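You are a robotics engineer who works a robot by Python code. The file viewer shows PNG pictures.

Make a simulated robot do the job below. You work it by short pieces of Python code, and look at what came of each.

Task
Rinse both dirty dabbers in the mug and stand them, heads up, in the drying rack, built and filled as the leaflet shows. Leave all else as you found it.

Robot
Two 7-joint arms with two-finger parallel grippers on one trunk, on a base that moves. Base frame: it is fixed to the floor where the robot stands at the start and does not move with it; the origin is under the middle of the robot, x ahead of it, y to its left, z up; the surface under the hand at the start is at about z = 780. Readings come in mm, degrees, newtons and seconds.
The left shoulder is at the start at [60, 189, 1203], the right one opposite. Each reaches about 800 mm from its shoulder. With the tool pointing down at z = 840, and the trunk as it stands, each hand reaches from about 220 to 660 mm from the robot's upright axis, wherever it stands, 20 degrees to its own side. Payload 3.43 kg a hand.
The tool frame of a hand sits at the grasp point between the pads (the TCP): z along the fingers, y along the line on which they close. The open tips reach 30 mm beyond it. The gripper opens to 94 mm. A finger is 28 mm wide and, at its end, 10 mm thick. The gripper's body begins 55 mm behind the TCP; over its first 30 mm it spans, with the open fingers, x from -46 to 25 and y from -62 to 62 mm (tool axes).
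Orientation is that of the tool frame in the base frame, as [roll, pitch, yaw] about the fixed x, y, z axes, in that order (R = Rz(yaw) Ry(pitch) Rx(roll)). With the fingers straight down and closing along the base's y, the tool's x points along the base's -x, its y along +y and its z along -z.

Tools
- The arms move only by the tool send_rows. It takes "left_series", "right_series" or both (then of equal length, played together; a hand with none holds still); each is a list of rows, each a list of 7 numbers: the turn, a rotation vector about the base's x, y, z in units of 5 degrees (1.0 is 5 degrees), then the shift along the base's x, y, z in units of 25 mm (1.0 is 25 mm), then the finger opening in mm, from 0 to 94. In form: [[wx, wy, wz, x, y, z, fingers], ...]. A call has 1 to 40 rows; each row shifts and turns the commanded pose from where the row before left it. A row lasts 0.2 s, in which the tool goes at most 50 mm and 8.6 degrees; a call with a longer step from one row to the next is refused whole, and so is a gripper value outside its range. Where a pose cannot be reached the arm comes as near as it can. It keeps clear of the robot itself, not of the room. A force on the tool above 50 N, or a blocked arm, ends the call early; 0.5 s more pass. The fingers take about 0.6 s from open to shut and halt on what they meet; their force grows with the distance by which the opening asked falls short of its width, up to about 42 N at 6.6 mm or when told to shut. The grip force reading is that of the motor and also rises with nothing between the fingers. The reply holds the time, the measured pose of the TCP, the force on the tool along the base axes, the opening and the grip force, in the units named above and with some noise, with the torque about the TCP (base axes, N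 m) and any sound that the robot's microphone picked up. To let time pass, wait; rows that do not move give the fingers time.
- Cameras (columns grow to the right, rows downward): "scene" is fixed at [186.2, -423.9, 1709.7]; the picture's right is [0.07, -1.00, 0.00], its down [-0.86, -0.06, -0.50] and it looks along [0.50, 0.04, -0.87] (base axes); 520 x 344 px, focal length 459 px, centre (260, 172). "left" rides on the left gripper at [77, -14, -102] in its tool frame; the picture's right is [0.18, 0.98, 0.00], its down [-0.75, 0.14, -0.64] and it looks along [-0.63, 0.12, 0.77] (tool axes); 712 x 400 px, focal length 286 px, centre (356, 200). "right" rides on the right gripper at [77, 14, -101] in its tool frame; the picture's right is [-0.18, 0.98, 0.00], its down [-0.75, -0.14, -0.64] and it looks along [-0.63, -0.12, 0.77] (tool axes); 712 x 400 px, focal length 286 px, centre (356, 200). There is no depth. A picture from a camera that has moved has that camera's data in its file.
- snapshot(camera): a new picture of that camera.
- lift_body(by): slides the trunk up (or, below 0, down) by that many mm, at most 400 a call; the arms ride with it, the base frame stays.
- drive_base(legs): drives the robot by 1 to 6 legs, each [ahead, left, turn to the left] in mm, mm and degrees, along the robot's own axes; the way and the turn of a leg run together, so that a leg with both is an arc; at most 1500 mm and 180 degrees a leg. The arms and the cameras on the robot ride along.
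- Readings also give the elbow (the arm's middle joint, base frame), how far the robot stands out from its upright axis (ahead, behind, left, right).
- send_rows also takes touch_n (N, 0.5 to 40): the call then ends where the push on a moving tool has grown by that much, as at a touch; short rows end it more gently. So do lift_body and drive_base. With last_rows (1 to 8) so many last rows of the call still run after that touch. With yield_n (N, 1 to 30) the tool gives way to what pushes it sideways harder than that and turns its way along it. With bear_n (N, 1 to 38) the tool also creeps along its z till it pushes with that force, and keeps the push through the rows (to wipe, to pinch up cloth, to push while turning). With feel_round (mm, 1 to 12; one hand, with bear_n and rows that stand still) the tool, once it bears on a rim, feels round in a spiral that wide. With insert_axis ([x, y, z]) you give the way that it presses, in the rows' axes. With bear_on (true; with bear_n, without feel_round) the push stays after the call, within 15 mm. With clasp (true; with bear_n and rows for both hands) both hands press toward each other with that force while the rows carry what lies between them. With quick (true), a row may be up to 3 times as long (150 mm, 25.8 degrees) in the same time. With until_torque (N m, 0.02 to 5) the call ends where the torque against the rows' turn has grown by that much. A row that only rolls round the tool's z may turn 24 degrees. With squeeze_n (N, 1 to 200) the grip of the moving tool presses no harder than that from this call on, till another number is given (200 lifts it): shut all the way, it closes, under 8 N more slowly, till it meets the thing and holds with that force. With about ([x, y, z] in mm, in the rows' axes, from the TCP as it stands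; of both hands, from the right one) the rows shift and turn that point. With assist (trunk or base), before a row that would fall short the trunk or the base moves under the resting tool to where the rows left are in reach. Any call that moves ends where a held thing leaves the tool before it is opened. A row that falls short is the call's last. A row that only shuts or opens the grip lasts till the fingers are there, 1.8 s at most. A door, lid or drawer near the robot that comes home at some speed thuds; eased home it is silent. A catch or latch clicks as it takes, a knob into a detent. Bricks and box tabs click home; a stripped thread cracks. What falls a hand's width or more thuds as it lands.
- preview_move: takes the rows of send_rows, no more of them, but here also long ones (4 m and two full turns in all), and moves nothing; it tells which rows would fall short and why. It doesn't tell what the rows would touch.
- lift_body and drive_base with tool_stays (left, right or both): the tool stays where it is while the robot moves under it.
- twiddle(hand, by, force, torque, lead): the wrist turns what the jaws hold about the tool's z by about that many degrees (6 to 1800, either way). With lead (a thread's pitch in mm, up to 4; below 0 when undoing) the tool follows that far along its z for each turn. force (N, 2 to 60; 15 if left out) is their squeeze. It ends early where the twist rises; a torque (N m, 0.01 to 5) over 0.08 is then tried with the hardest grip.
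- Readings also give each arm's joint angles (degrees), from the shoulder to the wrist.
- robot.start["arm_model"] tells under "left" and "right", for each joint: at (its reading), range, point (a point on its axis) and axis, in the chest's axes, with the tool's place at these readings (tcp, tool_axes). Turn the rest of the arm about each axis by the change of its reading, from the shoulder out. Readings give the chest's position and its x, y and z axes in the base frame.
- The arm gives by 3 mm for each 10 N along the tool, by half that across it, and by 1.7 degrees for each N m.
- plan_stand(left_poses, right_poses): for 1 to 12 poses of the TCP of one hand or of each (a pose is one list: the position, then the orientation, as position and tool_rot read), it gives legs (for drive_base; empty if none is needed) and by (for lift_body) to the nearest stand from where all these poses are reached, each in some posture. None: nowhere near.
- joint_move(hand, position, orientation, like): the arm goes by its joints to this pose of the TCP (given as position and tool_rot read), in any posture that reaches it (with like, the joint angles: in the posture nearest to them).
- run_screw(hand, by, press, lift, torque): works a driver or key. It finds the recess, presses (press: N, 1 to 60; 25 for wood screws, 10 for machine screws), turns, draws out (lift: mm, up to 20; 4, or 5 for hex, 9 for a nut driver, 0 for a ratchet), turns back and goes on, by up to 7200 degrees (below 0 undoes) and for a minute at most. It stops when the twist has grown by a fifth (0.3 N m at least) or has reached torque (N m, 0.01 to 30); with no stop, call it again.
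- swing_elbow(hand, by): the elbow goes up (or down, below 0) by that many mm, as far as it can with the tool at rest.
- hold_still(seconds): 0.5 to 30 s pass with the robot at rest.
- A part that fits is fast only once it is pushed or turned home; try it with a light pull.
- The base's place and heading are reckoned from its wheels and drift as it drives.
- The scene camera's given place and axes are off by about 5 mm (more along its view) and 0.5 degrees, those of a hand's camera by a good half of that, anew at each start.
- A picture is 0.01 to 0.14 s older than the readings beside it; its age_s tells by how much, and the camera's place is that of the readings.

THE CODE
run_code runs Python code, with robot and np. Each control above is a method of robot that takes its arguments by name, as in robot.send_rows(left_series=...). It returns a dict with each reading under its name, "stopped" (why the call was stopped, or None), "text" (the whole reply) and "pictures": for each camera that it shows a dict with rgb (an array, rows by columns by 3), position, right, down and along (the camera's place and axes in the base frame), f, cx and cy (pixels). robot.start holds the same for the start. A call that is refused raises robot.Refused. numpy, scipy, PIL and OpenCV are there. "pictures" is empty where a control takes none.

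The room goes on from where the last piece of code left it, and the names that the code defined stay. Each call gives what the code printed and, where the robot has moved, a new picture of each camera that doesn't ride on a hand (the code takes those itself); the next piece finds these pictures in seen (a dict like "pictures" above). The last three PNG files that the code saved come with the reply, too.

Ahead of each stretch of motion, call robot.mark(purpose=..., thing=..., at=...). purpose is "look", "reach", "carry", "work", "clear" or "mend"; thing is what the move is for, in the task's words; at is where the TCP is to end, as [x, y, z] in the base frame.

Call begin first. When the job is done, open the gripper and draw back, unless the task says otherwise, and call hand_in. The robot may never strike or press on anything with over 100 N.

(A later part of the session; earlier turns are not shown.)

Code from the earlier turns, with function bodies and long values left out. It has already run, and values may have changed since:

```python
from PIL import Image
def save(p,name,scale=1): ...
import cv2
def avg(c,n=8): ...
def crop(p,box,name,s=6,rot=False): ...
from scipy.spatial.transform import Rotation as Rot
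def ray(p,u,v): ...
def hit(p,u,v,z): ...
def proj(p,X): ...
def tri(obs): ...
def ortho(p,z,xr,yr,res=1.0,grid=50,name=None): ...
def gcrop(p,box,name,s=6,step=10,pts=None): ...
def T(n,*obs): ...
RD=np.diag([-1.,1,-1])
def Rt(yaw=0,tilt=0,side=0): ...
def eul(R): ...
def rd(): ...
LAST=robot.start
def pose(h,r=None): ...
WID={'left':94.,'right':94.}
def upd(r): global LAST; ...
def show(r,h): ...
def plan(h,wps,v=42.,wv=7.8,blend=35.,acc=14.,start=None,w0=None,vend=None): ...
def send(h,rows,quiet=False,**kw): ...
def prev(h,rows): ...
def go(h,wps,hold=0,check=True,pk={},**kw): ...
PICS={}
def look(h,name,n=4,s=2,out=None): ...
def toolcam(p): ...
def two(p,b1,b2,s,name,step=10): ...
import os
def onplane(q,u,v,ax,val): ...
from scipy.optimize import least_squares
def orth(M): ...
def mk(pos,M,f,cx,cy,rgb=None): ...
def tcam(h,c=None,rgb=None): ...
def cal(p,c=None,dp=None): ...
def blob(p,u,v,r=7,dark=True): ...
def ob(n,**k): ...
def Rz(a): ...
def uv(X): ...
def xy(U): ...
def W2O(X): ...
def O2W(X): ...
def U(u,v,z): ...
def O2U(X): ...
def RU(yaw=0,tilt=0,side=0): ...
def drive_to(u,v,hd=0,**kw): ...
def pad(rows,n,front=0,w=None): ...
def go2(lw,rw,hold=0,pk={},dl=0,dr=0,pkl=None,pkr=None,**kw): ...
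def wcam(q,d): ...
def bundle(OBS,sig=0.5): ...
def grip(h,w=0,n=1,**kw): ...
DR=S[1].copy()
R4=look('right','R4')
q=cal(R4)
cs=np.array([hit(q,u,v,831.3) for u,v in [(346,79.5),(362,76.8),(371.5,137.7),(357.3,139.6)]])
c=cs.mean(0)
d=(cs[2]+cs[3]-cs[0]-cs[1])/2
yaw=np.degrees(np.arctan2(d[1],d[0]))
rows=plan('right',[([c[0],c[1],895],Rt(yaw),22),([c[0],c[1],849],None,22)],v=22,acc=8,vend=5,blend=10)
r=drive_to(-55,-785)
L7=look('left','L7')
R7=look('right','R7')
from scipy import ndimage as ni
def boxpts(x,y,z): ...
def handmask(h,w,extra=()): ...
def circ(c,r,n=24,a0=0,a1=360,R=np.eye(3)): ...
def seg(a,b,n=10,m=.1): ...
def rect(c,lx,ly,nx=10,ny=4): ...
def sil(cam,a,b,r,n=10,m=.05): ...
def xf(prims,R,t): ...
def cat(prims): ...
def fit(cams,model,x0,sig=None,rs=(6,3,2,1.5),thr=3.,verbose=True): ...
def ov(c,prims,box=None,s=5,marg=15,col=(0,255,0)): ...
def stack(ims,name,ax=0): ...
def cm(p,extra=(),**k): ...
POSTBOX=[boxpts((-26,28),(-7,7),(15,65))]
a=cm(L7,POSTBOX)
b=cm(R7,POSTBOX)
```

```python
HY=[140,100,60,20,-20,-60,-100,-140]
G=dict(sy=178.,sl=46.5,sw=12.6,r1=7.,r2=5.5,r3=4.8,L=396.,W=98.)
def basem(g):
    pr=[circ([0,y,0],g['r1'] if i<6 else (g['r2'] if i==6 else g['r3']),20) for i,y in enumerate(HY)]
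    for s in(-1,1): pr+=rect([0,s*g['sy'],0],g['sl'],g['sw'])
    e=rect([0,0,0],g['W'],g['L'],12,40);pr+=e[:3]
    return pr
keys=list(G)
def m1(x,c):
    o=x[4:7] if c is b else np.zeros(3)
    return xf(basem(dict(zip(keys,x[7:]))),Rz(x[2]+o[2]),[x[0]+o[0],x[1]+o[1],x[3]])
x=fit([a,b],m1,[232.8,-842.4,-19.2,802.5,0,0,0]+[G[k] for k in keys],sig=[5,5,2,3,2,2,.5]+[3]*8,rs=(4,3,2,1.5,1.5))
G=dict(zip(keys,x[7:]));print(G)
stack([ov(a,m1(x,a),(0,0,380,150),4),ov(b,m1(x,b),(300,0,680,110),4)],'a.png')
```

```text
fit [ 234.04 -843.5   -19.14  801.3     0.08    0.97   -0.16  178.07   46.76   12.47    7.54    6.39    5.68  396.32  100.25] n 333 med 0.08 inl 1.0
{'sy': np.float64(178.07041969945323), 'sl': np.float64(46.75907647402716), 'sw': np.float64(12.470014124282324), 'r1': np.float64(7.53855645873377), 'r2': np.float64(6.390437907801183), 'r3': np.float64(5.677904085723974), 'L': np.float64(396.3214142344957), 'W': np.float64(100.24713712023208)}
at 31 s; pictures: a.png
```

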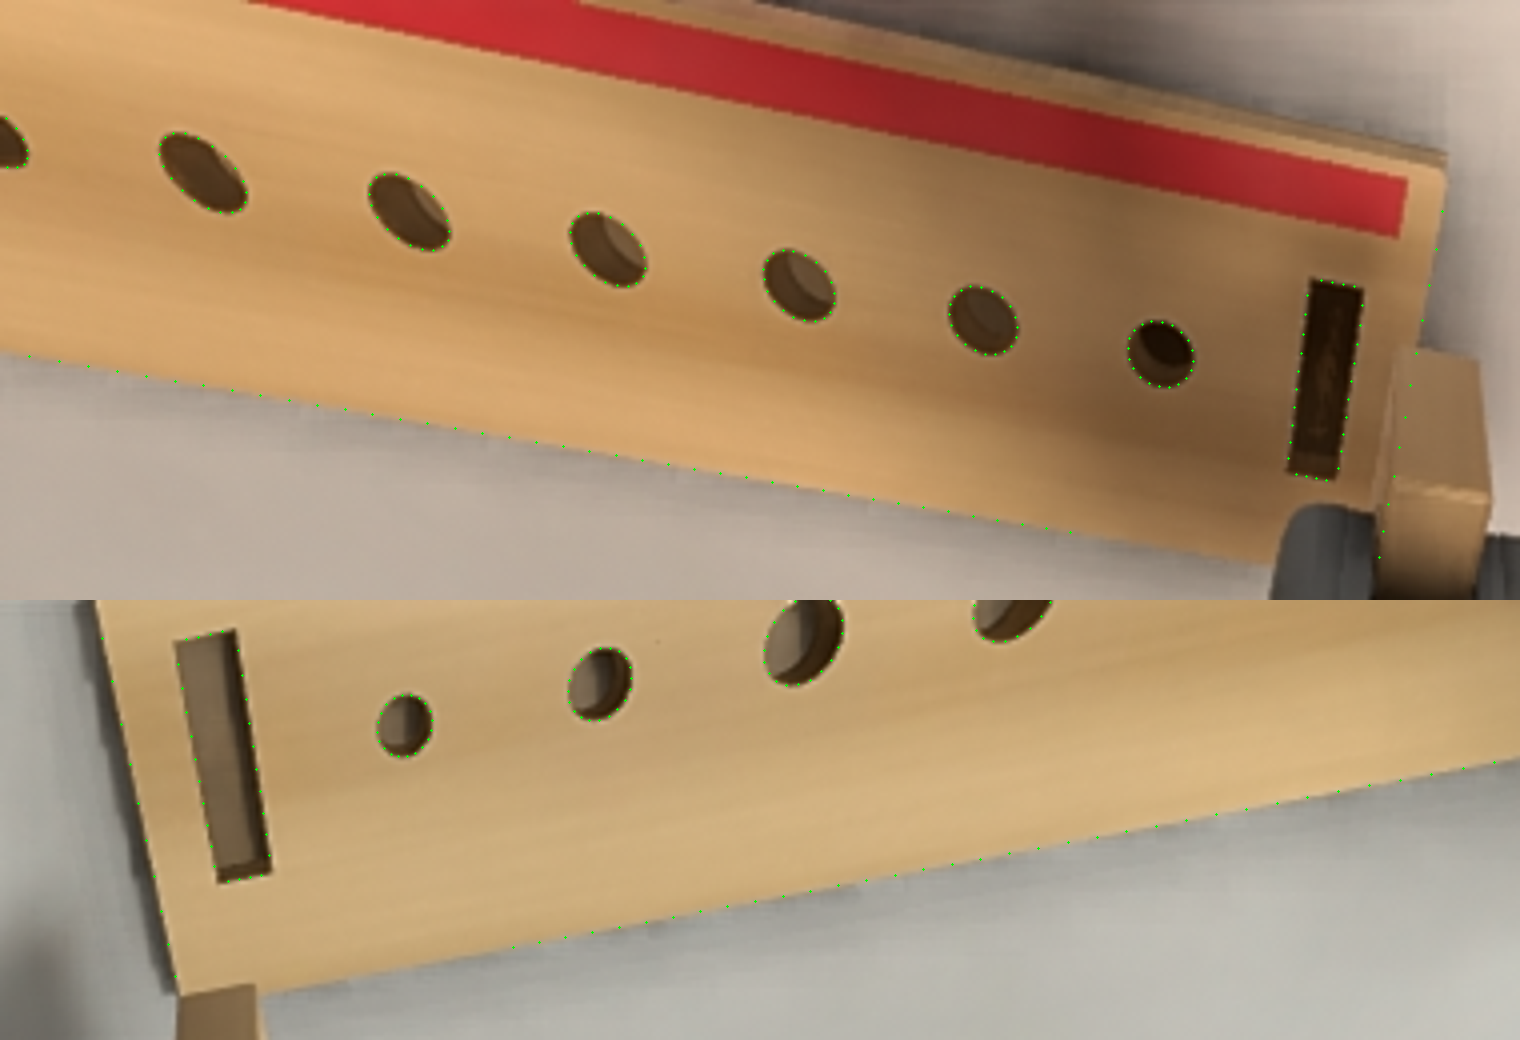

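```python
G.update(sy=178.,L=396.,W=100.)
RK=x[:4].copy()   # rack pose in odo: x,y,yaw,ztop
def rk(X,P_=None):
    P_=RK if P_ is None else P_
    return Rz(P_[2])@np.asarray(X,float)+[P_[0],P_[1],P_[3]]
def postm(x,c):
    L,T_,H,pr,ph=x[4:9]
    p=[seg([L/2,-T_/2,0],[L/2,T_/2,0],8,.15),seg([L/2,-T_/2,H],[L/2,T_/2,H],8,.15),seg([L/2,-T_/2,0],[L/2,-T_/2,H],12),seg([L/2,T_/2,0],[L/2,T_/2,H],12),
       seg([L/2,-T_/2,0],[L/2-14,-T_/2,0],6),seg([L/2,T_/2,0],[L/2-14,T_/2,0],6),seg([-L/2,-2,0],[-L/2,2,0],3),circ([0,0,-ph],pr,5,150,210),circ([0,0,0],pr,5,-30,30)]
    return xf(p,Rot.from_euler('y',x[3],degrees=True).as_matrix(),x[:3])
HP={};ims=[]
for h,p,x0 in [('left',L7,[2.2,0,16.4]),('right',R7,[0,0,18])]:
    t=tcam(h,rgb=p['rgb'])
    y=fit([t],postm,x0+[0,46,11.6,43,5,18.4],sig=[2,1,1.5,.2,.3,.4,4,.2,1],rs=(3,2,1.5,1.5),thr=2)
    HP[h]=y;ims.append(ov(t,postm(y,t),(325,75,390,215),8))
stack(ims,'a.png',1)
```

```text
fit [ 1.59 -0.16 16.83 -1.17 45.93 12.13 45.2   4.92 18.05] n 62 med 0.2 inl 0.85
fit [-1.86  0.02 19.42 -0.04 45.88 11.51 43.33  4.96 18.43] n 61 med 0.12 inl 0.92
at 31 s; pictures: a.png
```

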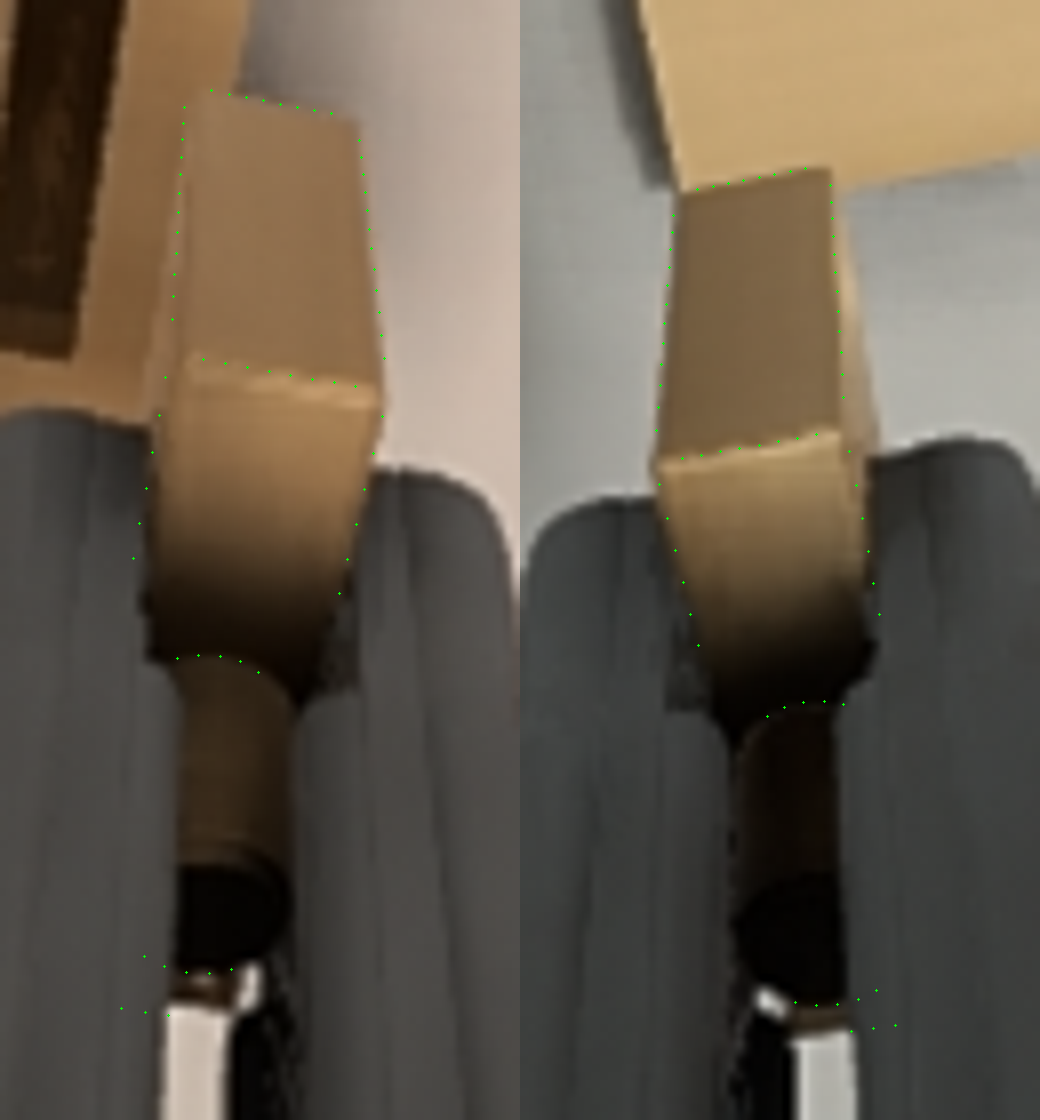

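```python
BOT={'left':np.array([1.0,-0.1,61.]),'right':np.array([-2.1,0,63.3])}
def tcp_for(X,R,off): return np.asarray(X,float)-R@off
Rk=Rt(RK[2])
tl=tcp_for(rk([0,178,10]),Rk,BOT['left']);tr=tcp_for(rk([0,-178,10]),Rk,BOT['right'])+[0,.9,0]
robot.mark(purpose='carry',thing='rack posts',at=tl.tolist())
r=go2([(tl+[0,0,30],Rk,0),(tl,Rk,0)],[(tr+[0,0,30],Rk,0),(tr,Rk,0)],hold=2,pk=dict(v=28,acc=9,vend=6))
def rackfit(h,name,extra,model=None,x0=None,rs=(5,3,2,1.5),sig=(4,4,1,3,.15,.15),verbose=True):
    p=look(h,name,out='tmp.jpg');c=cm(p,extra);model=model or (lambda c:basem(G))
    def m(x,c):
        R=Rot.from_euler('xyz',[x[4],x[5],x[2]],degrees=True).as_matrix()
        return xf(model(c),R,[x[0],x[1],x[3]])
    x=fit([c],m,np.r_[RK if x0 is None else x0,0,0],sig=sig,rs=rs,verbose=verbose)
    R=Rot.from_euler('xyz',[x[4],x[5],x[2]],degrees=True).as_matrix()
    return dict(c=c,x=x,R=R,t=np.array([x[0],x[1],x[3]]),pr=m(x,c))
def rel(f,X):
    c=f['c'];return c['R'].T@(f['R']@np.asarray(X,float)+f['t']-c['tcp'])
def relrot(f): 
    return np.degrees(Rot.from_matrix(f['R']@RD@f['c']['R'].T).as_rotvec())
FL=rackfit('left','L8',POSTBOX);FR=rackfit('right','R8',POSTBOX)
print(rel(FL,[0,178,0])-BOT['left'],relrot(FL));print(rel(FR,[0,-178,0])-BOT['right'],relrot(FR))
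stack([ov(FL['c'],FL['pr'],(200,20,420,170),5),ov(FR['c'],FR['pr'],(300,20,520,170),5)],'a.png')
```

```text
t 32.8 stop: None | pos [293.1, -674.1, 872.0] rot [-179.9, -0.1, 160.8] F [0.1, 0.7, 0.0] T [0.02, 0.02, -0.01] w 10.5 g 41.9 J [-1.6, 48.8, 24.6, 86.0, 0.2, 20.5, -7.4]
    left_mean force : [0.8, 0.2, -0.21]
    right_mean force : [0.28, -0.25, -0.33]
    left joints allow a turn about the tool's z of : [160.0, -180.0]
    right joints allow a turn about the tool's z of : [160.0, -180.0]
t 32.8 stop: None | pos [174.0, -1008.7, 874.0] rot [-179.9, 0.2, 160.8] F [-0.1, -0.4, -0.9] T [-0.03, 0.02, -0.03] w 10.5 g 42.4 J [-2.6, 40.2, 32.4, 96.1, -0.6, 11.1, 11.9]
    left_mean force : [0.8, 0.2, -0.21]
    right_mean force : [0.28, -0.25, -0.33]
    left joints allow a turn about the tool's z of : [160.0, -180.0]
    right joints allow a turn about the tool's z of : [160.0, -180.0]
fit [ 233.24 -843.93  -19.15  801.74    0.05   -0.04] n 119 med 0.1 inl 1.0
fit [ 232.72 -842.83  -19.3   801.62   -0.02   -0.15] n 135 med 0.07 inl 1.0
[-0.08 -1.28  9.49] [ 0.07 -0.17  0.04]
[ 1.33 -2.37  9.71] [ 0.13  0.04 -0.07]
at 33 s; pictures: scene, a.png
```

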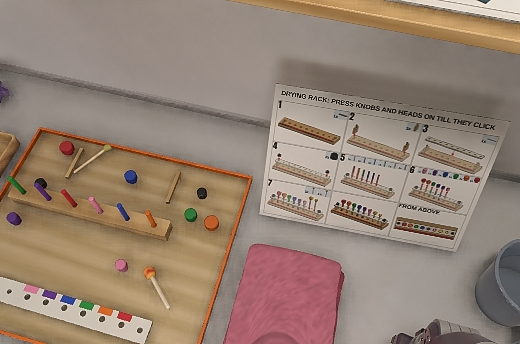

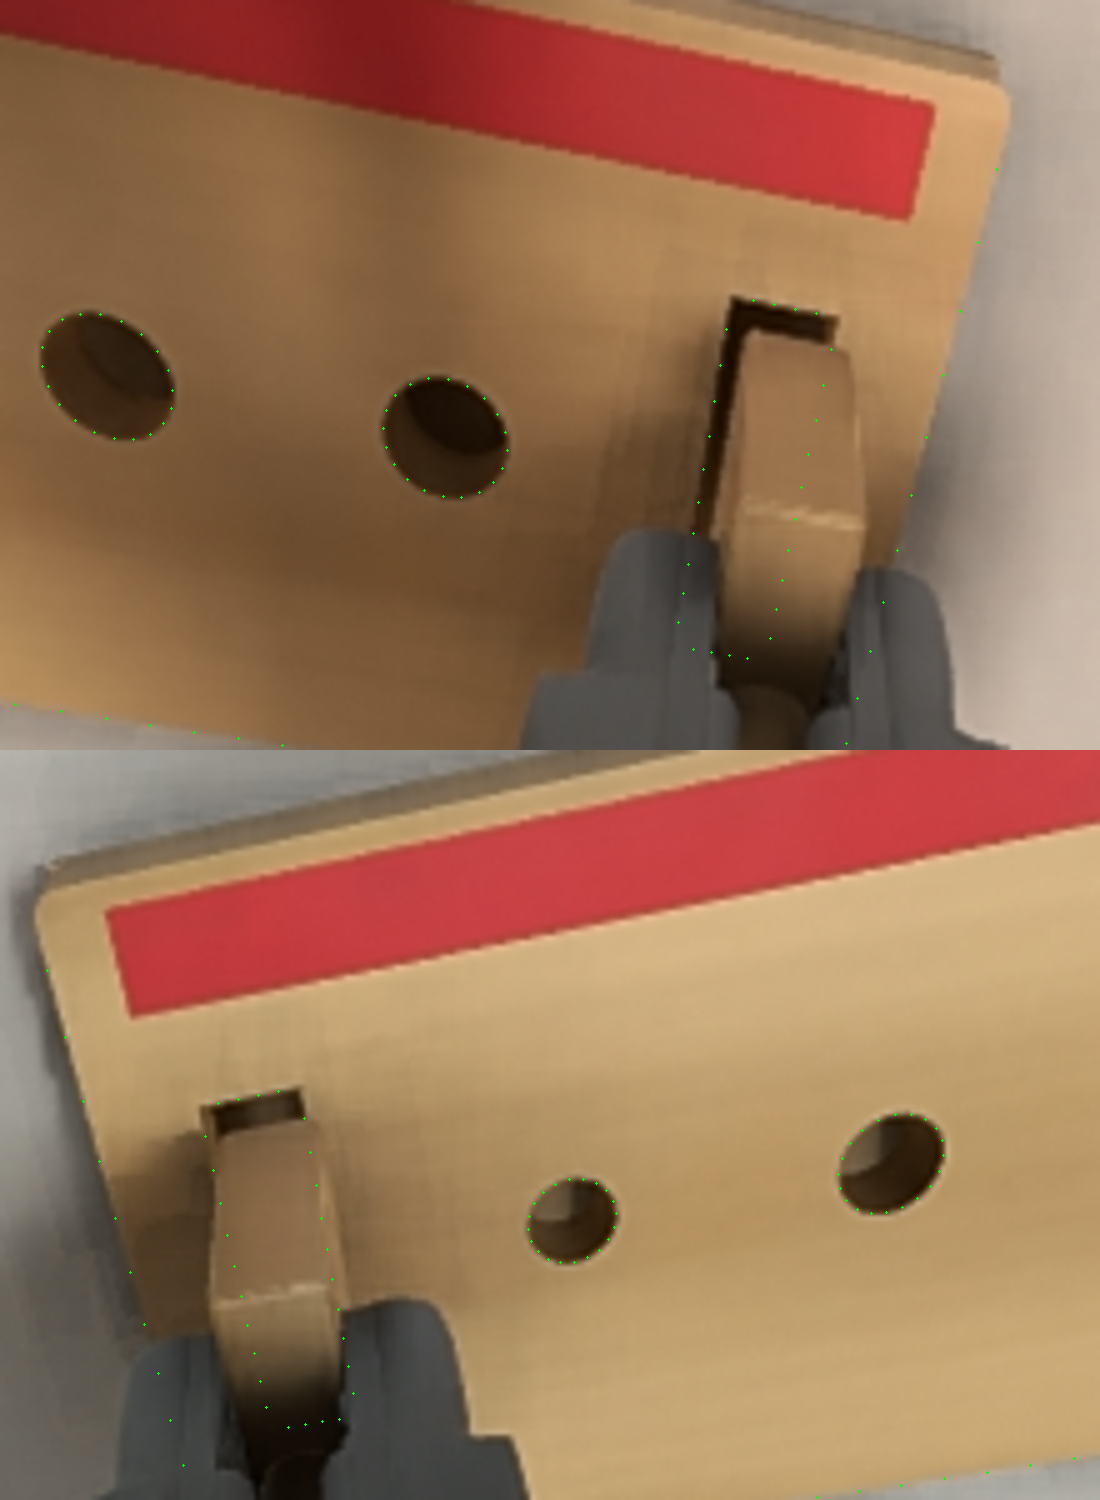

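```python
def steps(d,n,w,rot=(0,0,0)):
    return [[*(float(a) for a in np.asarray(rot)/5/n),*(float(a) for a in np.asarray(d)/25/n),float(w)] for i in range(n)]
def still(n,w): return [[0,0,0,0,0,0,float(w)]]*n
dl=FL['c']['R']@(rel(FL,[0,178,2.5])-BOT['left']);dr=FR['c']['R']@(rel(FR,[0,-178,2.5])-BOT['right'])
r=upd(robot.send_rows(left_series=steps(dl,2,0)+still(1,0),right_series=steps(dr,2,0)+still(1,0)));show(r,'left');show(r,'right')
FL=rackfit('left','L9',POSTBOX);FR=rackfit('right','R9',POSTBOX)
print(rel(FL,[0,178,0])-BOT['left'],relrot(FL));print(rel(FR,[0,-178,0])-BOT['right'],relrot(FR))
stack([ov(FL['c'],FL['pr'],(320,65,400,145),8),ov(FR['c'],FR['pr'],(315,75,395,155),8)],'a.png',1)
```

```text
t 33.6 stop: None | pos [292.6, -674.8, 864.1] rot [-179.9, 0.0, 160.8] F [-0.7, 0.3, -0.5] T [-0.01, -0.02, 0.01] w 10.5 g 41.8 J [-1.8, 49.9, 24.7, 85.2, 0.1, 20.0, -7.1]
    left joints allow a turn about the tool's z of : [160.0, -180.0]
    right joints allow a turn about the tool's z of : [160.0, -180.0]
t 33.6 stop: None | pos [173.9, -1011.7, 867.0] rot [-179.9, 0.2, 160.8] F [-0.5, 1.0, 0.1] T [0.02, -0.06, 0.01] w 10.5 g 42.3 J [-2.3, 41.2, 32.7, 95.5, -0.6, 10.3, 11.6]
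    left joints allow a turn about the tool's z of : [160.0, -180.0]
    right joints allow a turn about the tool's z of : [160.0, -180.0]
fit [ 233.02 -843.15  -19.17  801.01   -0.03   -0.12] n 112 med 0.1 inl 1.0
fit [ 233.69 -843.42  -19.33  801.95   -0.06   -0.21] n 125 med 0.06 inl 1.0
[0.72 0.18 2.5 ] [ 0.   -0.09 -0.01]
[ 0.57 -0.27  2.27] [ 0.06 -0.02 -0.08]
at 34 s; pictures: scene, a.png
```

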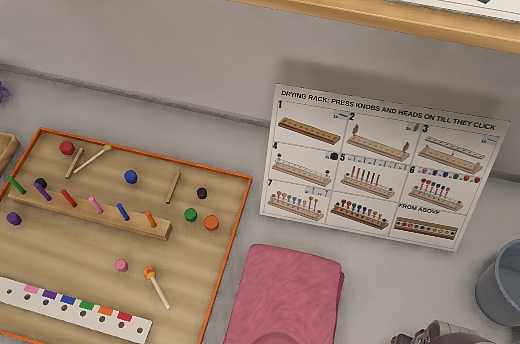

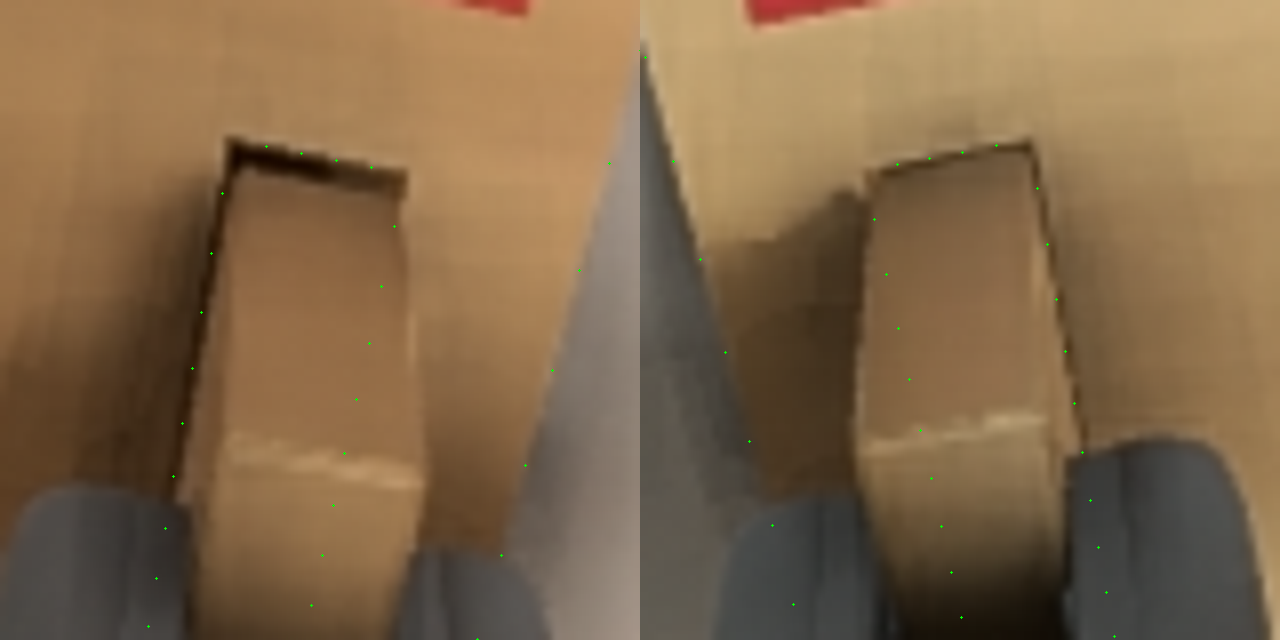

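```python
robot.mark(purpose='carry',thing='left rack post',at=(pose('left')[0]-[0,0,17]).tolist())
dl=FL['c']['R']@(rel(FL,[0,178,1.5])-BOT['left'])
z0=pose('left')[0][2]
r=send('left',steps(dl,1,0)+steps([0,0,-20],10,0),touch_n=7)
print(z0-pose('left')[0][2]);print(r['text'][:200])
FL=rackfit('left','L10',POSTBOX);print(rel(FL,[0,178,0])-BOT['left'],relrot(FL))
stack([ov(FL['c'],FL['pr'],(300,65,420,165),8)],'a.png',1)
```

```text
t 36.6 stop: stopped in row 11 (left hand): the force on the tool changed by as much as was asked; the commanded pose now lies on the row's line, as far along as the tool got | pos [292.7, -675.0, 847.3] rot [-179.9, 0.0, 160.8] F [1.3, 1.2, 0.3] T [-0.01, 0.01, -0.03] w 10.5 g 42.2 J [-1.8, 52.7, 25.1, 83.3, 0.1, 18.8, -7.1]
    left joints allow a turn about the tool's z of : [160.0, -180.0]
    stopped in row 11 (left hand) : the force on the tool changed by as much as was asked; the commanded pose now lies on the row's line, as far along as the tool got
16.800000000000068
time_s: 36.6
left_position: [292.7, -675.0, 847.3]
left_tool_rot: [-179.9, 0.0, 160.8]
left_wrist_force: [1.3, 1.2, 0.3]
left_ft_torque: [-0.01, 0.01, -0.03]
left_width: 10.5
left_gripper_force: 42.2

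fit [ 233.19 -843.03  -19.21  800.87    0.02   -0.19] n 109 med 0.12 inl 1.0
[  0.28   0.11 -14.83] [-0.01 -0.13 -0.01]
at 37 s; pictures: scene, a.png
```

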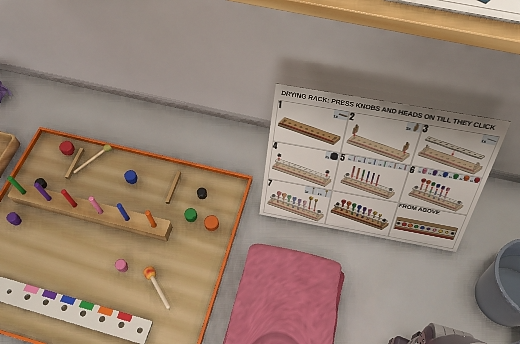

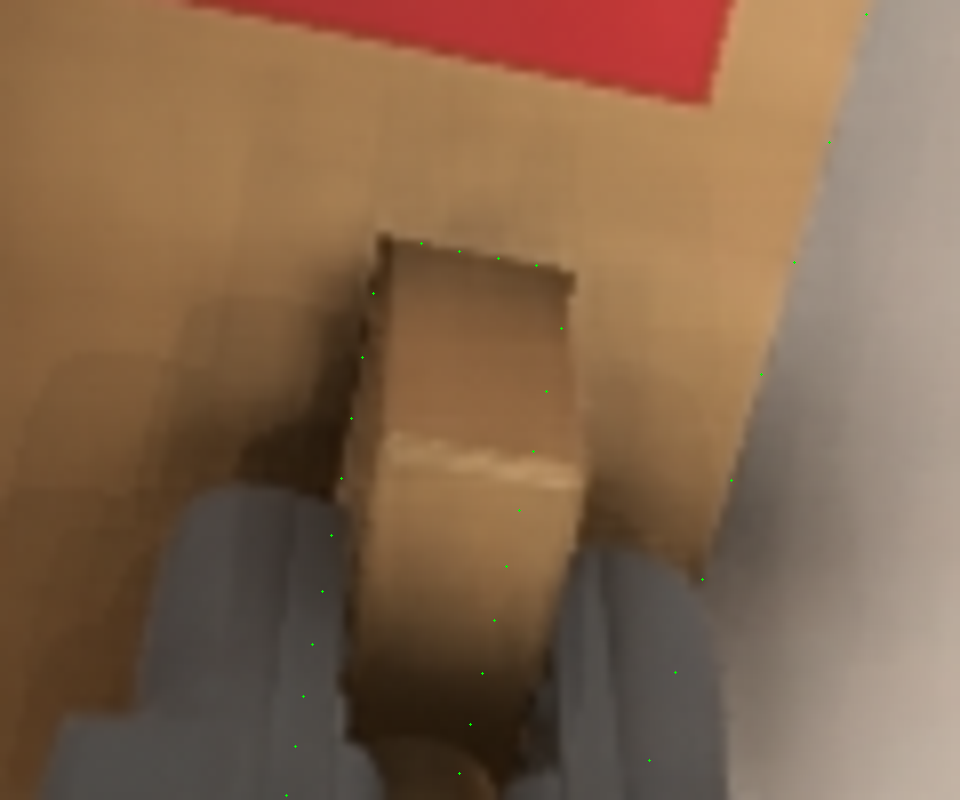

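```python
robot.mark(purpose='carry',thing='right rack post',at=(pose('right')[0]-[0,0,17]).tolist())
dr=FR['c']['R']@(rel(FR,[0,-178,1.5])-BOT['right'])
z0=pose('right')[0][2]
r=send('right',steps(dr,1,0)+steps([0,0,-20],10,0),touch_n=7)
dz=z0-pose('right')[0][2];print(dz)
if dz>14:
    robot.mark(purpose='work',thing='rack posts',at=(pose('right')[0]).tolist())
    r=upd(robot.send_rows(left_series=steps([0,0,-4],2,0)+still(2,0),right_series=steps([0,0,-4],2,0)+still(2,0)));show(r,'left');show(r,'right')
FL=rackfit('left','L11',POSTBOX);print(rel(FL,[0,178,0])-BOT['left'],relrot(FL))
FR=rackfit('right','R11',POSTBOX);print(rel(FR,[0,-178,0])-BOT['right'],relrot(FR))
stack([ov(FL['c'],FL['pr'],(320,75,400,165),6),ov(FR['c'],FR['pr'],(315,75,395,165),6)],'a.png',1)
```

```text
t 38.0 stop: stopped in row 4 (right hand): the force on the tool changed by as much as was asked; the commanded pose now lies on the row's line, as far along as the tool got | pos [171.3, -1010.0, 866.2] rot [-179.9, 0.2, 160.8] F [0.4, -0.3, 0.2] T [0.0, 0.05, 0.01] w 10.5 g 42.1 J [-2.2, 41.3, 32.9, 95.5, -0.6, 10.0, 11.5]
    right joints allow a turn about the tool's z of : [160.0, -180.0]
    stopped in row 4 (right hand) : the force on the tool changed by as much as was asked; the commanded pose now lies on the row's line, as far along as the tool got
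1.099999999999909
fit [ 233.15 -843.01  -19.2   800.8     0.01   -0.11] n 109 med 0.12 inl 1.0
[  0.26   0.18 -14.77] [ 0.   -0.11 -0.  ]
fit [ 232.75 -842.61  -19.32  801.97   -0.1    -0.11] n 124 med 0.06 inl 1.0
[-0.4   0.41  0.77] [ 0.06  0.06 -0.12]
at 38 s; pictures: scene, a.png
```

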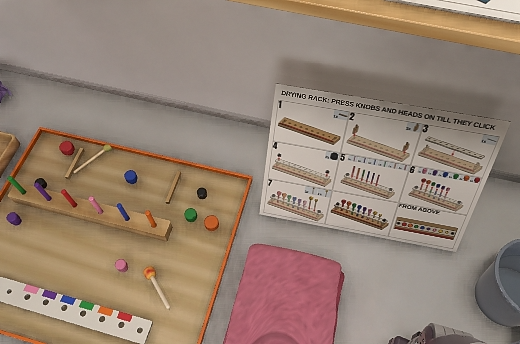

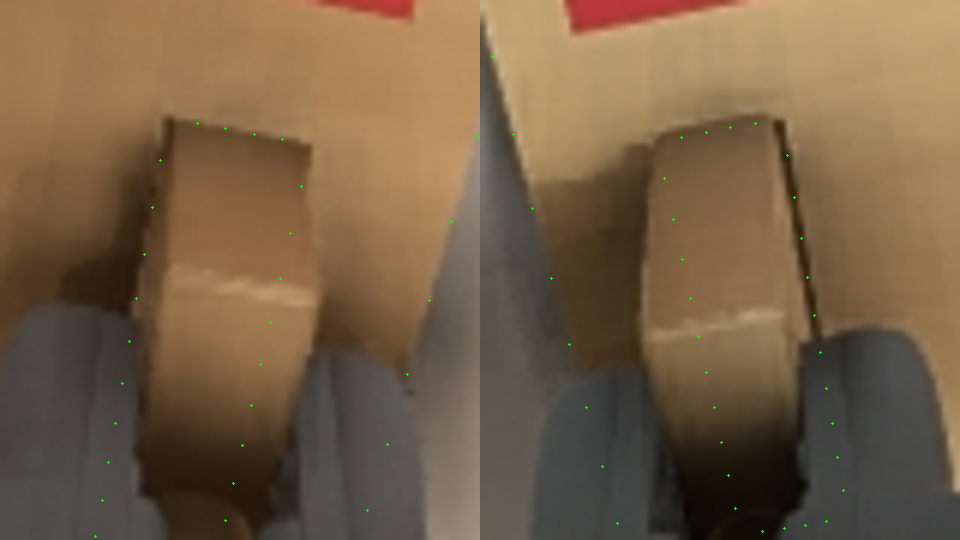

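```python
t=tcam('right')
stack([ov(dict(t,rgb=PICS[n]['rgb']),postm(HP['right'],t),(335,85,378,145),8) for n in ['R6','R7','R8','R9','R11']],'a.png',1)
```

```text
at 38 s; pictures: a.png
```

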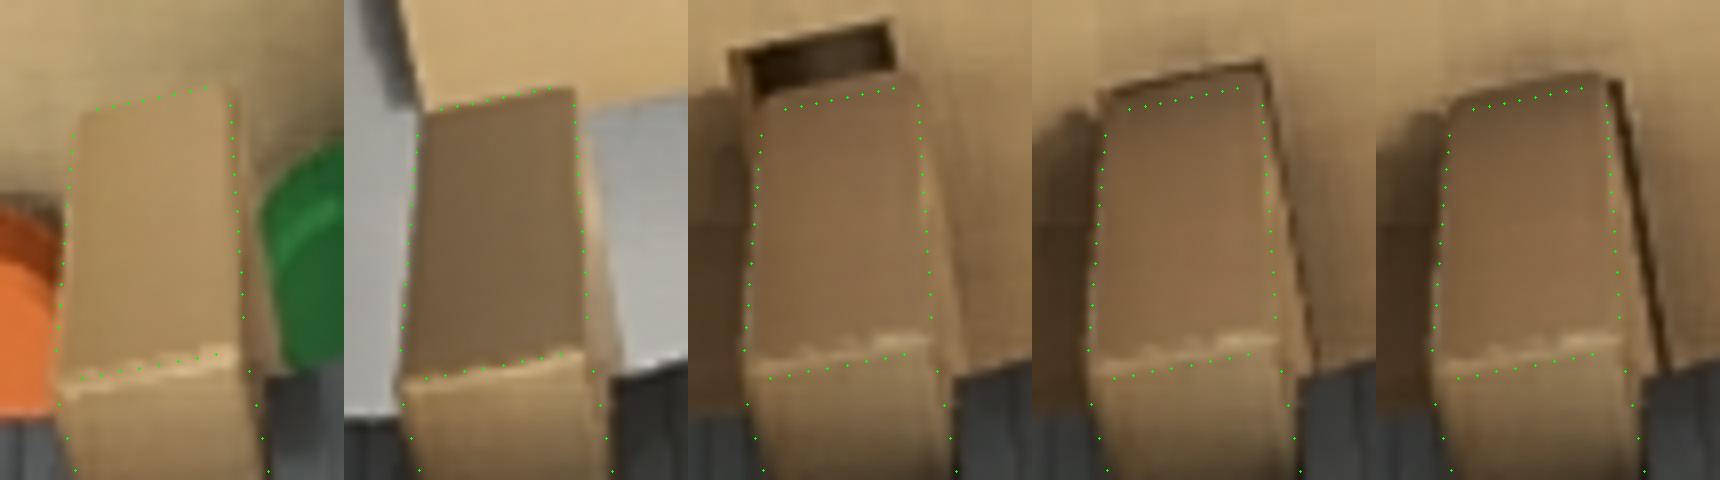

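```python
t=tcam('right',rgb=PICS['R8']['rgb'])
y=fit([t],postm,HP['right']+np.r_[1,0,0,0,0,0,0,0,0],sig=[2,1,.7,.3,.05,.1,.1,.05,.1],rs=(2,1.5,1.5),thr=2)
BOT['right']=y[:3]+Rot.from_euler('y',y[3],degrees=True).apply([0,0,y[6]]);print(BOT['right'])
e=rel(FR,[0,-178,0])-BOT['right'];print(e)
robot.mark(purpose='mend',thing='right rack post',at=(pose('right')[0]-[0,0,15]).tolist())
dr=FR['c']['R']@np.array([e[0],e[1],-0.8])
z0=pose('right')[0][2]
r=send('right',steps(dr,1,0)+still(1,0)+steps([0,0,-20],10,0),touch_n=7)
dz=z0-pose('right')[0][2];print(dz)
FR=rackfit('right','R12',POSTBOX);print(rel(FR,[0,-178,0])-BOT['right'],relrot(FR))
stack([ov(FR['c'],FR['pr'],(315,75,395,165),6)],'a.png',1)
```

```text
fit [-0.66  0.1  19.71  0.07 45.88 11.46 43.32  4.96 18.43] n 59 med 0.25 inl 0.8
[-0.6   0.1  63.03]
[-1.9   0.31  1.04]
t 40.7 stop: stopped in row 11 (right hand): the force on the tool changed by as much as was asked; the commanded pose now lies on the row's line, as far along as the tool got | pos [174.2, -1010.6, 850.9] rot [-179.9, 0.2, 160.8] F [0.1, 0.0, -0.2] T [0.01, -0.01, 0.01] w 10.5 g 41.9 J [-2.2, 43.9, 33.1, 93.4, -0.6, 9.2, 11.6]
    right joints allow a turn about the tool's z of : [160.0, -180.0]
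    stopped in row 11 (right hand) : the force on the tool changed by as much as was asked; the commanded pose now lies on the row's line, as far along as the tool got
15.300000000000068
fit [ 233.39 -842.42  -19.32  801.1     0.01   -0.17] n 111 med 0.08 inl 1.0
[  0.27  -0.41 -12.57] [ 0.1   0.03 -0.07]
at 41 s; pictures: scene, a.png
```

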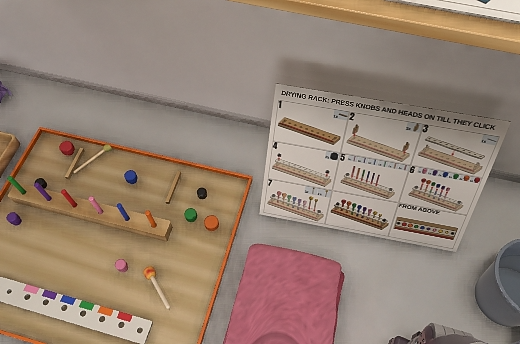

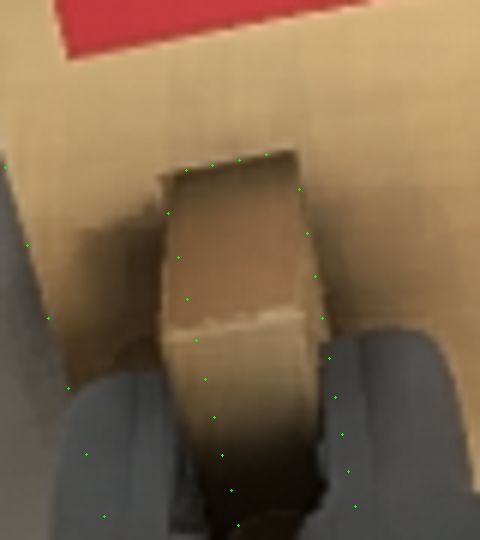

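```python
robot.mark(purpose='work',thing='rack posts',at=(pose('right')[0]).tolist())
r=upd(robot.send_rows(left_series=steps([0,0,-4.5],2,0)+still(2,0),right_series=steps([0,0,-4.5],2,0)+still(2,0)));show(r,'left');show(r,'right')
FL=rackfit('left','L13',POSTBOX);print(rel(FL,[0,178,0])-BOT['left'],relrot(FL))
FR=rackfit('right','R13',POSTBOX);print(rel(FR,[0,-178,0])-BOT['right'],relrot(FR))
```

```text
t 41.6 stop: None | pos [292.6, -675.1, 847.2] rot [-179.9, -0.1, 160.8] F [-0.4, 0.1, 10.5] T [0.04, 0.14, -0.01] w 10.5 g 41.6 J [-1.9, 53.2, 24.9, 82.8, 0.1, 19.2, -7.0]
    left_mean force : [0.02, 0.3, 9.32]
    right_mean force : [-1.04, 0.08, 12.62]
    left joints allow a turn about the tool's z of : [160.0, -180.0]
    right joints allow a turn about the tool's z of : [160.0, -180.0]
t 41.6 stop: None | pos [174.1, -1010.5, 850.7] rot [-179.9, 0.4, 160.6] F [-1.5, -0.6, 13.7] T [-0.01, -0.01, 0.01] w 10.5 g 42.2 J [-2.2, 44.3, 33.0, 93.0, -0.9, 9.2, 11.9]
    left_mean force : [0.02, 0.3, 9.32]
    right_mean force : [-1.04, 0.08, 12.62]
    left joints allow a turn about the tool's z of : [160.0, -180.0]
    right joints allow a turn about the tool's z of : [160.0, -180.0]
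fit [ 233.13 -843.    -19.2   800.95   -0.02   -0.1 ] n 109 med 0.13 inl 1.0
[  0.29   0.22 -14.93] [-0.03 -0.09 -0.01]
fit [ 233.41 -842.18  -19.37  801.25    0.07   -0.15] n 111 med 0.07 inl 1.0
[  0.2   -0.42 -12.81] [ 0.2   0.21 -0.04]
at 42 s; pictures: scene
```

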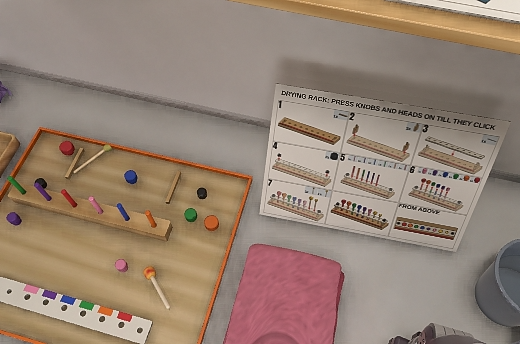

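```python
def RB(a,l,z):
    x,y,hd=LAST['robot x, y, heading'];return Rz(hd)@np.array([a,l,z],float)+[x,y,0]
def RR(yaw=0,tilt=0): return Rt(yaw+LAST['robot x, y, heading'][2],tilt)
robot.mark(purpose='clear',thing='rack posts',at=RB(426,-60,960).tolist())
a=steps([0,0,3.5],1,0)+still(2,26)+steps([0,0,60],4,26)
r=upd(robot.send_rows(left_series=a,right_series=a));WID['left']=WID['right']=26;show(r,'left');show(r,'right')
PB=[]
FL=rackfit('left','L14',PB);FR=rackfit('right','R14',PB)
def posts(H=30.,ph=18.):
    pr=[]
    for s in(-1,1): pr+=rect([0,s*178,H],45.6,11.6)+[circ([0,s*178,H+ph],5,16)]
    return pr
stack([ov(FL['c'],xf(posts(),FL['R'],FL['t']),(310,50,400,160),7),ov(FR['c'],xf(posts(),FR['R'],FR['t']),(310,50,400,160),7)],'a.png',1)
```

```text
t 43.7 stop: None | pos [292.4, -675.4, 906.3] rot [180.0, -0.1, 160.8] F [-0.1, 0.4, 0.5] T [-0.01, -0.01, 0.0] w 25.9 g 0.2 J [-1.9, 43.5, 24.0, 89.0, 0.0, 23.5, -6.8]
    left joints allow a turn about the tool's z of : [160.0, -180.0]
    right joints allow a turn about the tool's z of : [160.0, -180.0]
t 43.7 stop: None | pos [173.5, -1008.6, 910.3] rot [-180.0, 0.4, 160.6] F [0.1, 0.4, -0.3] T [0.01, 0.0, 0.02] w 25.6 g 0.0 J [-2.3, 34.1, 31.2, 99.7, -0.3, 14.6, 11.4]
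    left joints allow a turn about the tool's z of : [160.0, -180.0]
    right joints allow a turn about the tool's z of : [160.0, -180.0]
fit [ 233.93 -842.75  -19.17  801.25   -0.04   -0.13] n 165 med 0.09 inl 0.96
fit [ 232.91 -841.84  -19.39  801.38    0.01   -0.1 ] n 176 med 0.07 inl 0.97
at 44 s; pictures: scene, a.png
```

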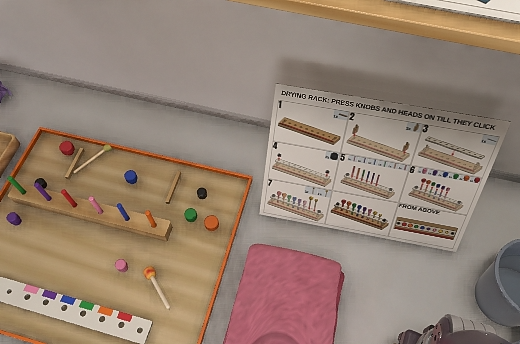

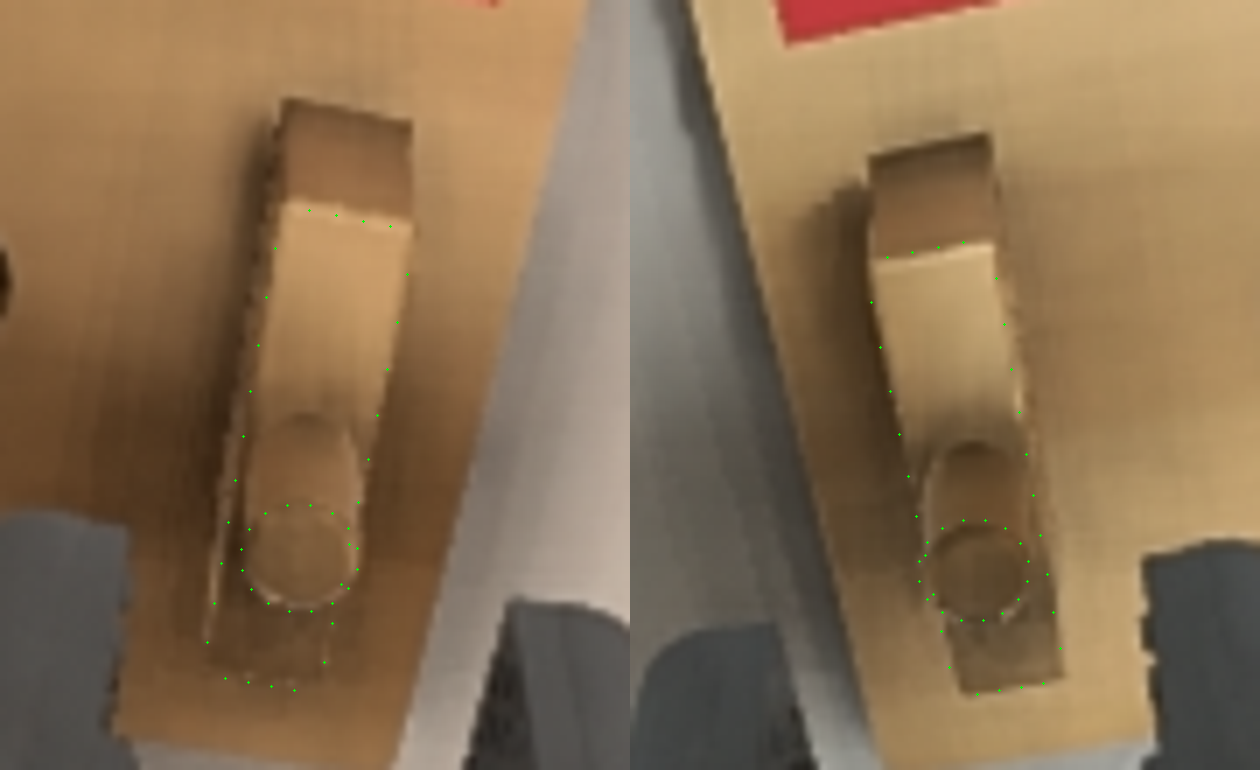

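```python
RKW=np.array([236.5,-838.9,-19.2])
def setDR(obs,w):
    global DR
    a=obs[2]-w[2];t=np.array([obs[0],obs[1],0])-Rz(a)@[w[0],w[1],0];DR=np.array([t[0],t[1],a])
def rk_pred():
    p=W2O([RKW[0],RKW[1],0]);return np.array([p[0],p[1],RKW[2]+DR[2],801.3])
RK=(FL['x'][:4]+FR['x'][:4])/2;setDR(RK,RKW);print(DR)
robot.mark(purpose='reach',thing='white top strip',at=U(366.5,53.4,950).tolist())
r=go2([(RB(440,200,940),None,30),(RB(400,300,970),RR(-9),30)],[(RB(415,-165,940),RR(-20),35),(RB(426,-60,950),RR(-90),62)])
r=drive_to(-60,113)
R15=look('right','R15')
```

```text
[-1.87 -3.05 -0.08]
t 47.5 stop: None | pos [245.1, -542.4, 970.7] rot [179.9, -0.1, 160.4] F [-0.7, 0.7, 0.5] T [0.0, 0.01, 0.02] w 29.9 g 0.0 J [17.8, 26.6, 26.2, 104.3, -0.1, 22.9, -26.9]
    left joints allow a turn about the tool's z of : [140.0, -200.0]
    right joints allow a turn about the tool's z of : [60.0, -280.0]
t 47.5 stop: None | pos [207.3, -902.0, 952.7] rot [179.9, 0.0, 80.1] F [0.0, -0.6, 1.0] T [0.0, -0.03, 0.0] w 61.7 g 0.0 J [-18.9, 32.7, 26.5, 95.9, 0.1, 24.7, 108.4]
    left joints allow a turn about the tool's z of : [140.0, -200.0]
    right joints allow a turn about the tool's z of : [60.0, -280.0]
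drive None t 52.1 [-62.54 121.32   0.  ] 0.0427238599844415 {} w 29.9 61.7
at 52 s; pictures: scene, R15.png
```

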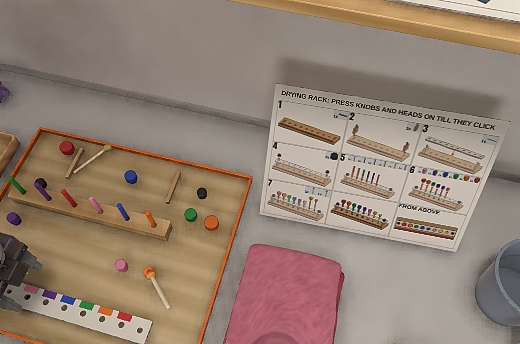

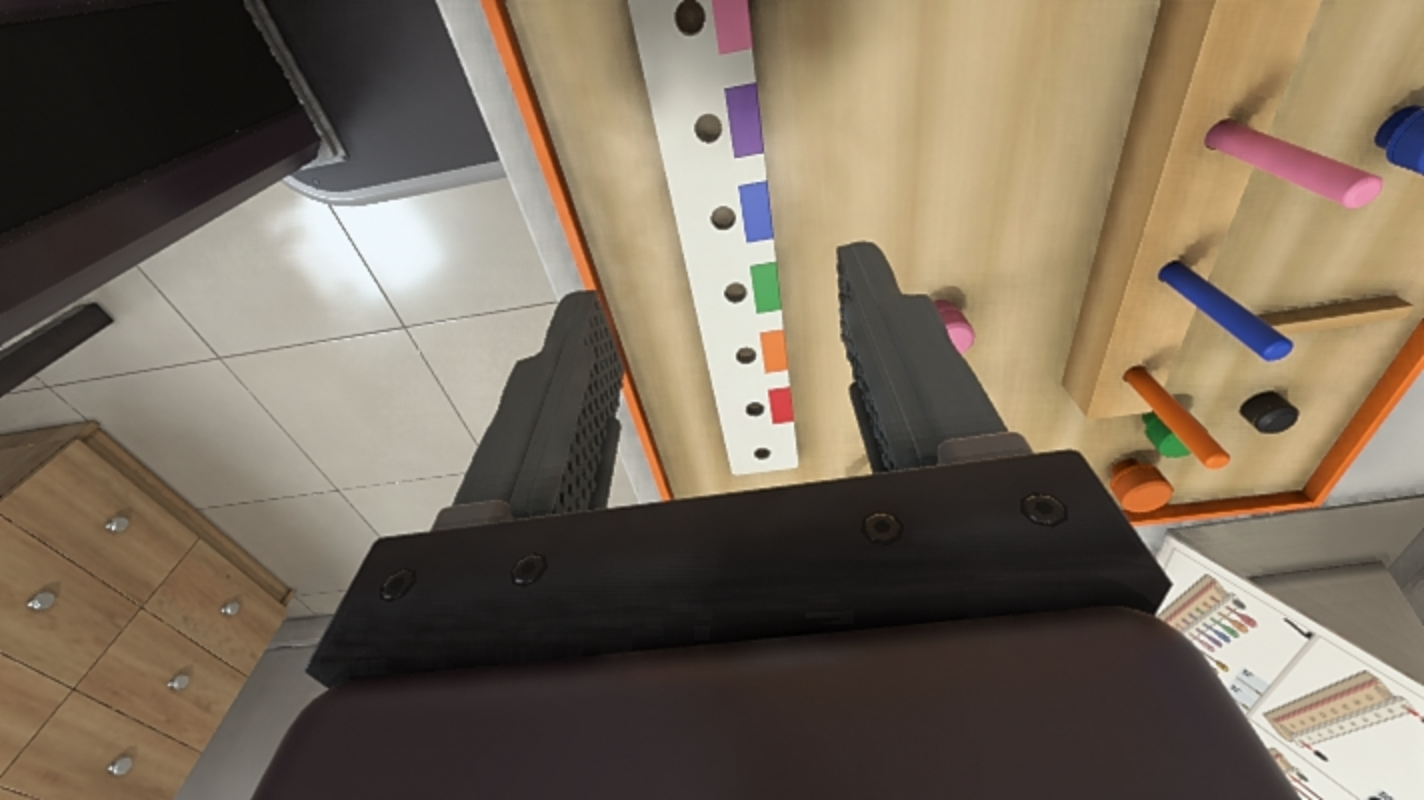

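```python
c=cm(R15)
print('drawers',O2U(hit(c,145,298,0)),O2U(hit(c,48,212,0)))
GS=dict(ey=178.,re=5.5,r1=6.,r2=4.8,r3=4.,W=46.,L=384.,mx=9.,ml=28.)
def stripm(g,marks=True,edges=True):
    pr=[circ([0,y,0],g['r1'] if i<6 else (g['r2'] if i==6 else g['r3']),20) for i,y in enumerate(HY)]
    pr+=[circ([0,s*g['ey'],0],g['re'],20) for s in(-1,1)]
    if edges: pr+=rect([0,0,0],g['W'],g['L'],8,60)
    if marks:
        for y in HY[:6]:
            pr+=[seg([-g['mx'],y-g['ml']/2,0],[-g['mx'],y+g['ml']/2,0],5)]+[seg([-g['mx'],y+s*g['ml']/2,0],[-22,y+s*g['ml']/2,0],3,.2) for s in(-1,1)]
    return pr
ks=list(GS)
def m2(x,c): return xf(stripm(dict(zip(ks,x[4:]))),Rz(x[2]),[x[0],x[1],x[3]])
h1=hit(c,344.7,8.7,795);h2=hit(c,381,226.7,795);d=(h2-h1)/np.linalg.norm(h2-h1);print(h1,h2,np.linalg.norm(h2-h1))
c0=h1+60*d
x=fit([c],m2,[c0[0],c0[1],np.degrees(np.arctan2(d[1],d[0]))-90,795]+[GS[k] for k in ks],sig=[5,5,2,5,.01,1,1,.01,.01,3,5,3,3],rs=(3,2,1.5,1.5))
print(O2U([x[0],x[1],x[3]]),dict(zip(ks,np.round(x[4:],2))))
stack([ov(c,m2(x,c),(290,0,420,245),4)],'a.png')
```

```text
drawers [-1327.12 -1308.85     0.  ] [-1295.67  -522.39     0.  ]
[377.65  39.29 795.  ] [ 330.3  -195.15  795.  ] 239.1795456401792
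fit [ 366.07  -19.59 -191.44  796.18  178.      4.84    5.64    4.8     4.     44.17  390.74    9.09   27.99] n 295 med 0.1 inl 0.99
[364.57  52.33 796.18] {'ey': np.float64(178.0), 're': np.float64(4.84), 'r1': np.float64(5.64), 'r2': np.float64(4.8), 'r3': np.float64(4.0), 'W': np.float64(44.17), 'L': np.float64(390.74), 'mx': np.float64(9.09), 'ml': np.float64(27.99)}
at 52 s; pictures: a.png
```

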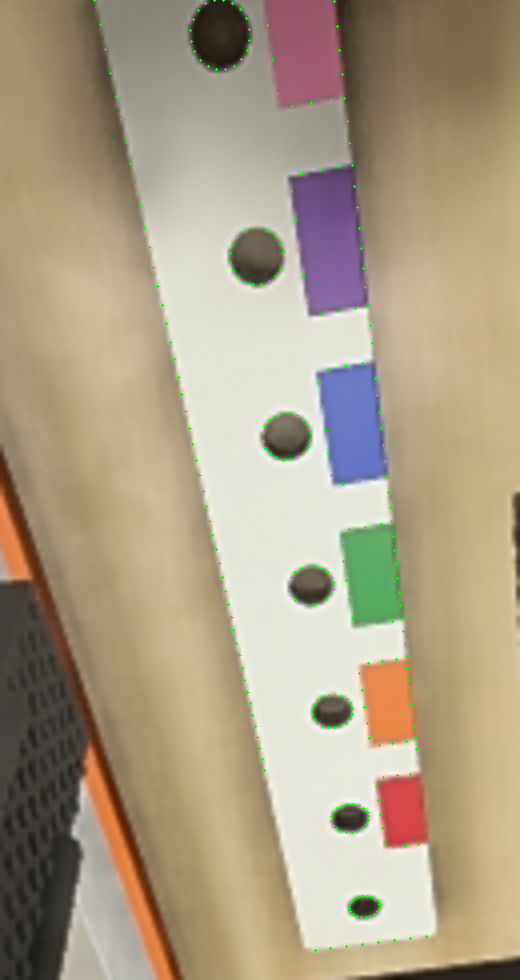

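```python
GS.update(re=5.3,r1=5.75,W=44.,L=392.,mx=9.,ml=28.)
SP=x[:4].copy()
Rg=Rt(SP[2]+90)
robot.mark(purpose='reach',thing='white top strip',at=[SP[0],SP[1],819.5])
r=go('right',[([SP[0],SP[1],880],Rg,60),([SP[0],SP[1],830],Rg,58)],hold=1,pk=dict(v=28,acc=9,vend=6))
F=rackfit('right','R16',[],lambda c:stripm(GS),SP,rs=(4,3,2,1.5))
print(rel(F,[0,0,0]),np.degrees(Rot.from_matrix(F['R']@Rt(90)@F['c']['R'].T).as_rotvec()))
stack([ov(F['c'],F['pr'],(200,0,520,245),3)],'a.png')
```

```text
t 54.0 stop: None | pos [365.2, -20.9, 830.2] rot [180.0, 0.0, 78.7] F [-0.1, 0.9, 0.1] T [0.02, 0.02, 0.03] w 59.1 g 0.1 J [-18.5, 51.0, 30.9, 84.5, -0.3, 13.3, 109.1]
    right joints allow a turn about the tool's z of : [60.0, -280.0]
fit [ 366.07  -19.47 -191.49  796.6    -0.06    0.  ] n 191 med 0.11 inl 0.97
[ 1.2   0.24 34.24] [ 0.14  0.03 -0.19]
at 54 s; pictures: scene, a.png
```

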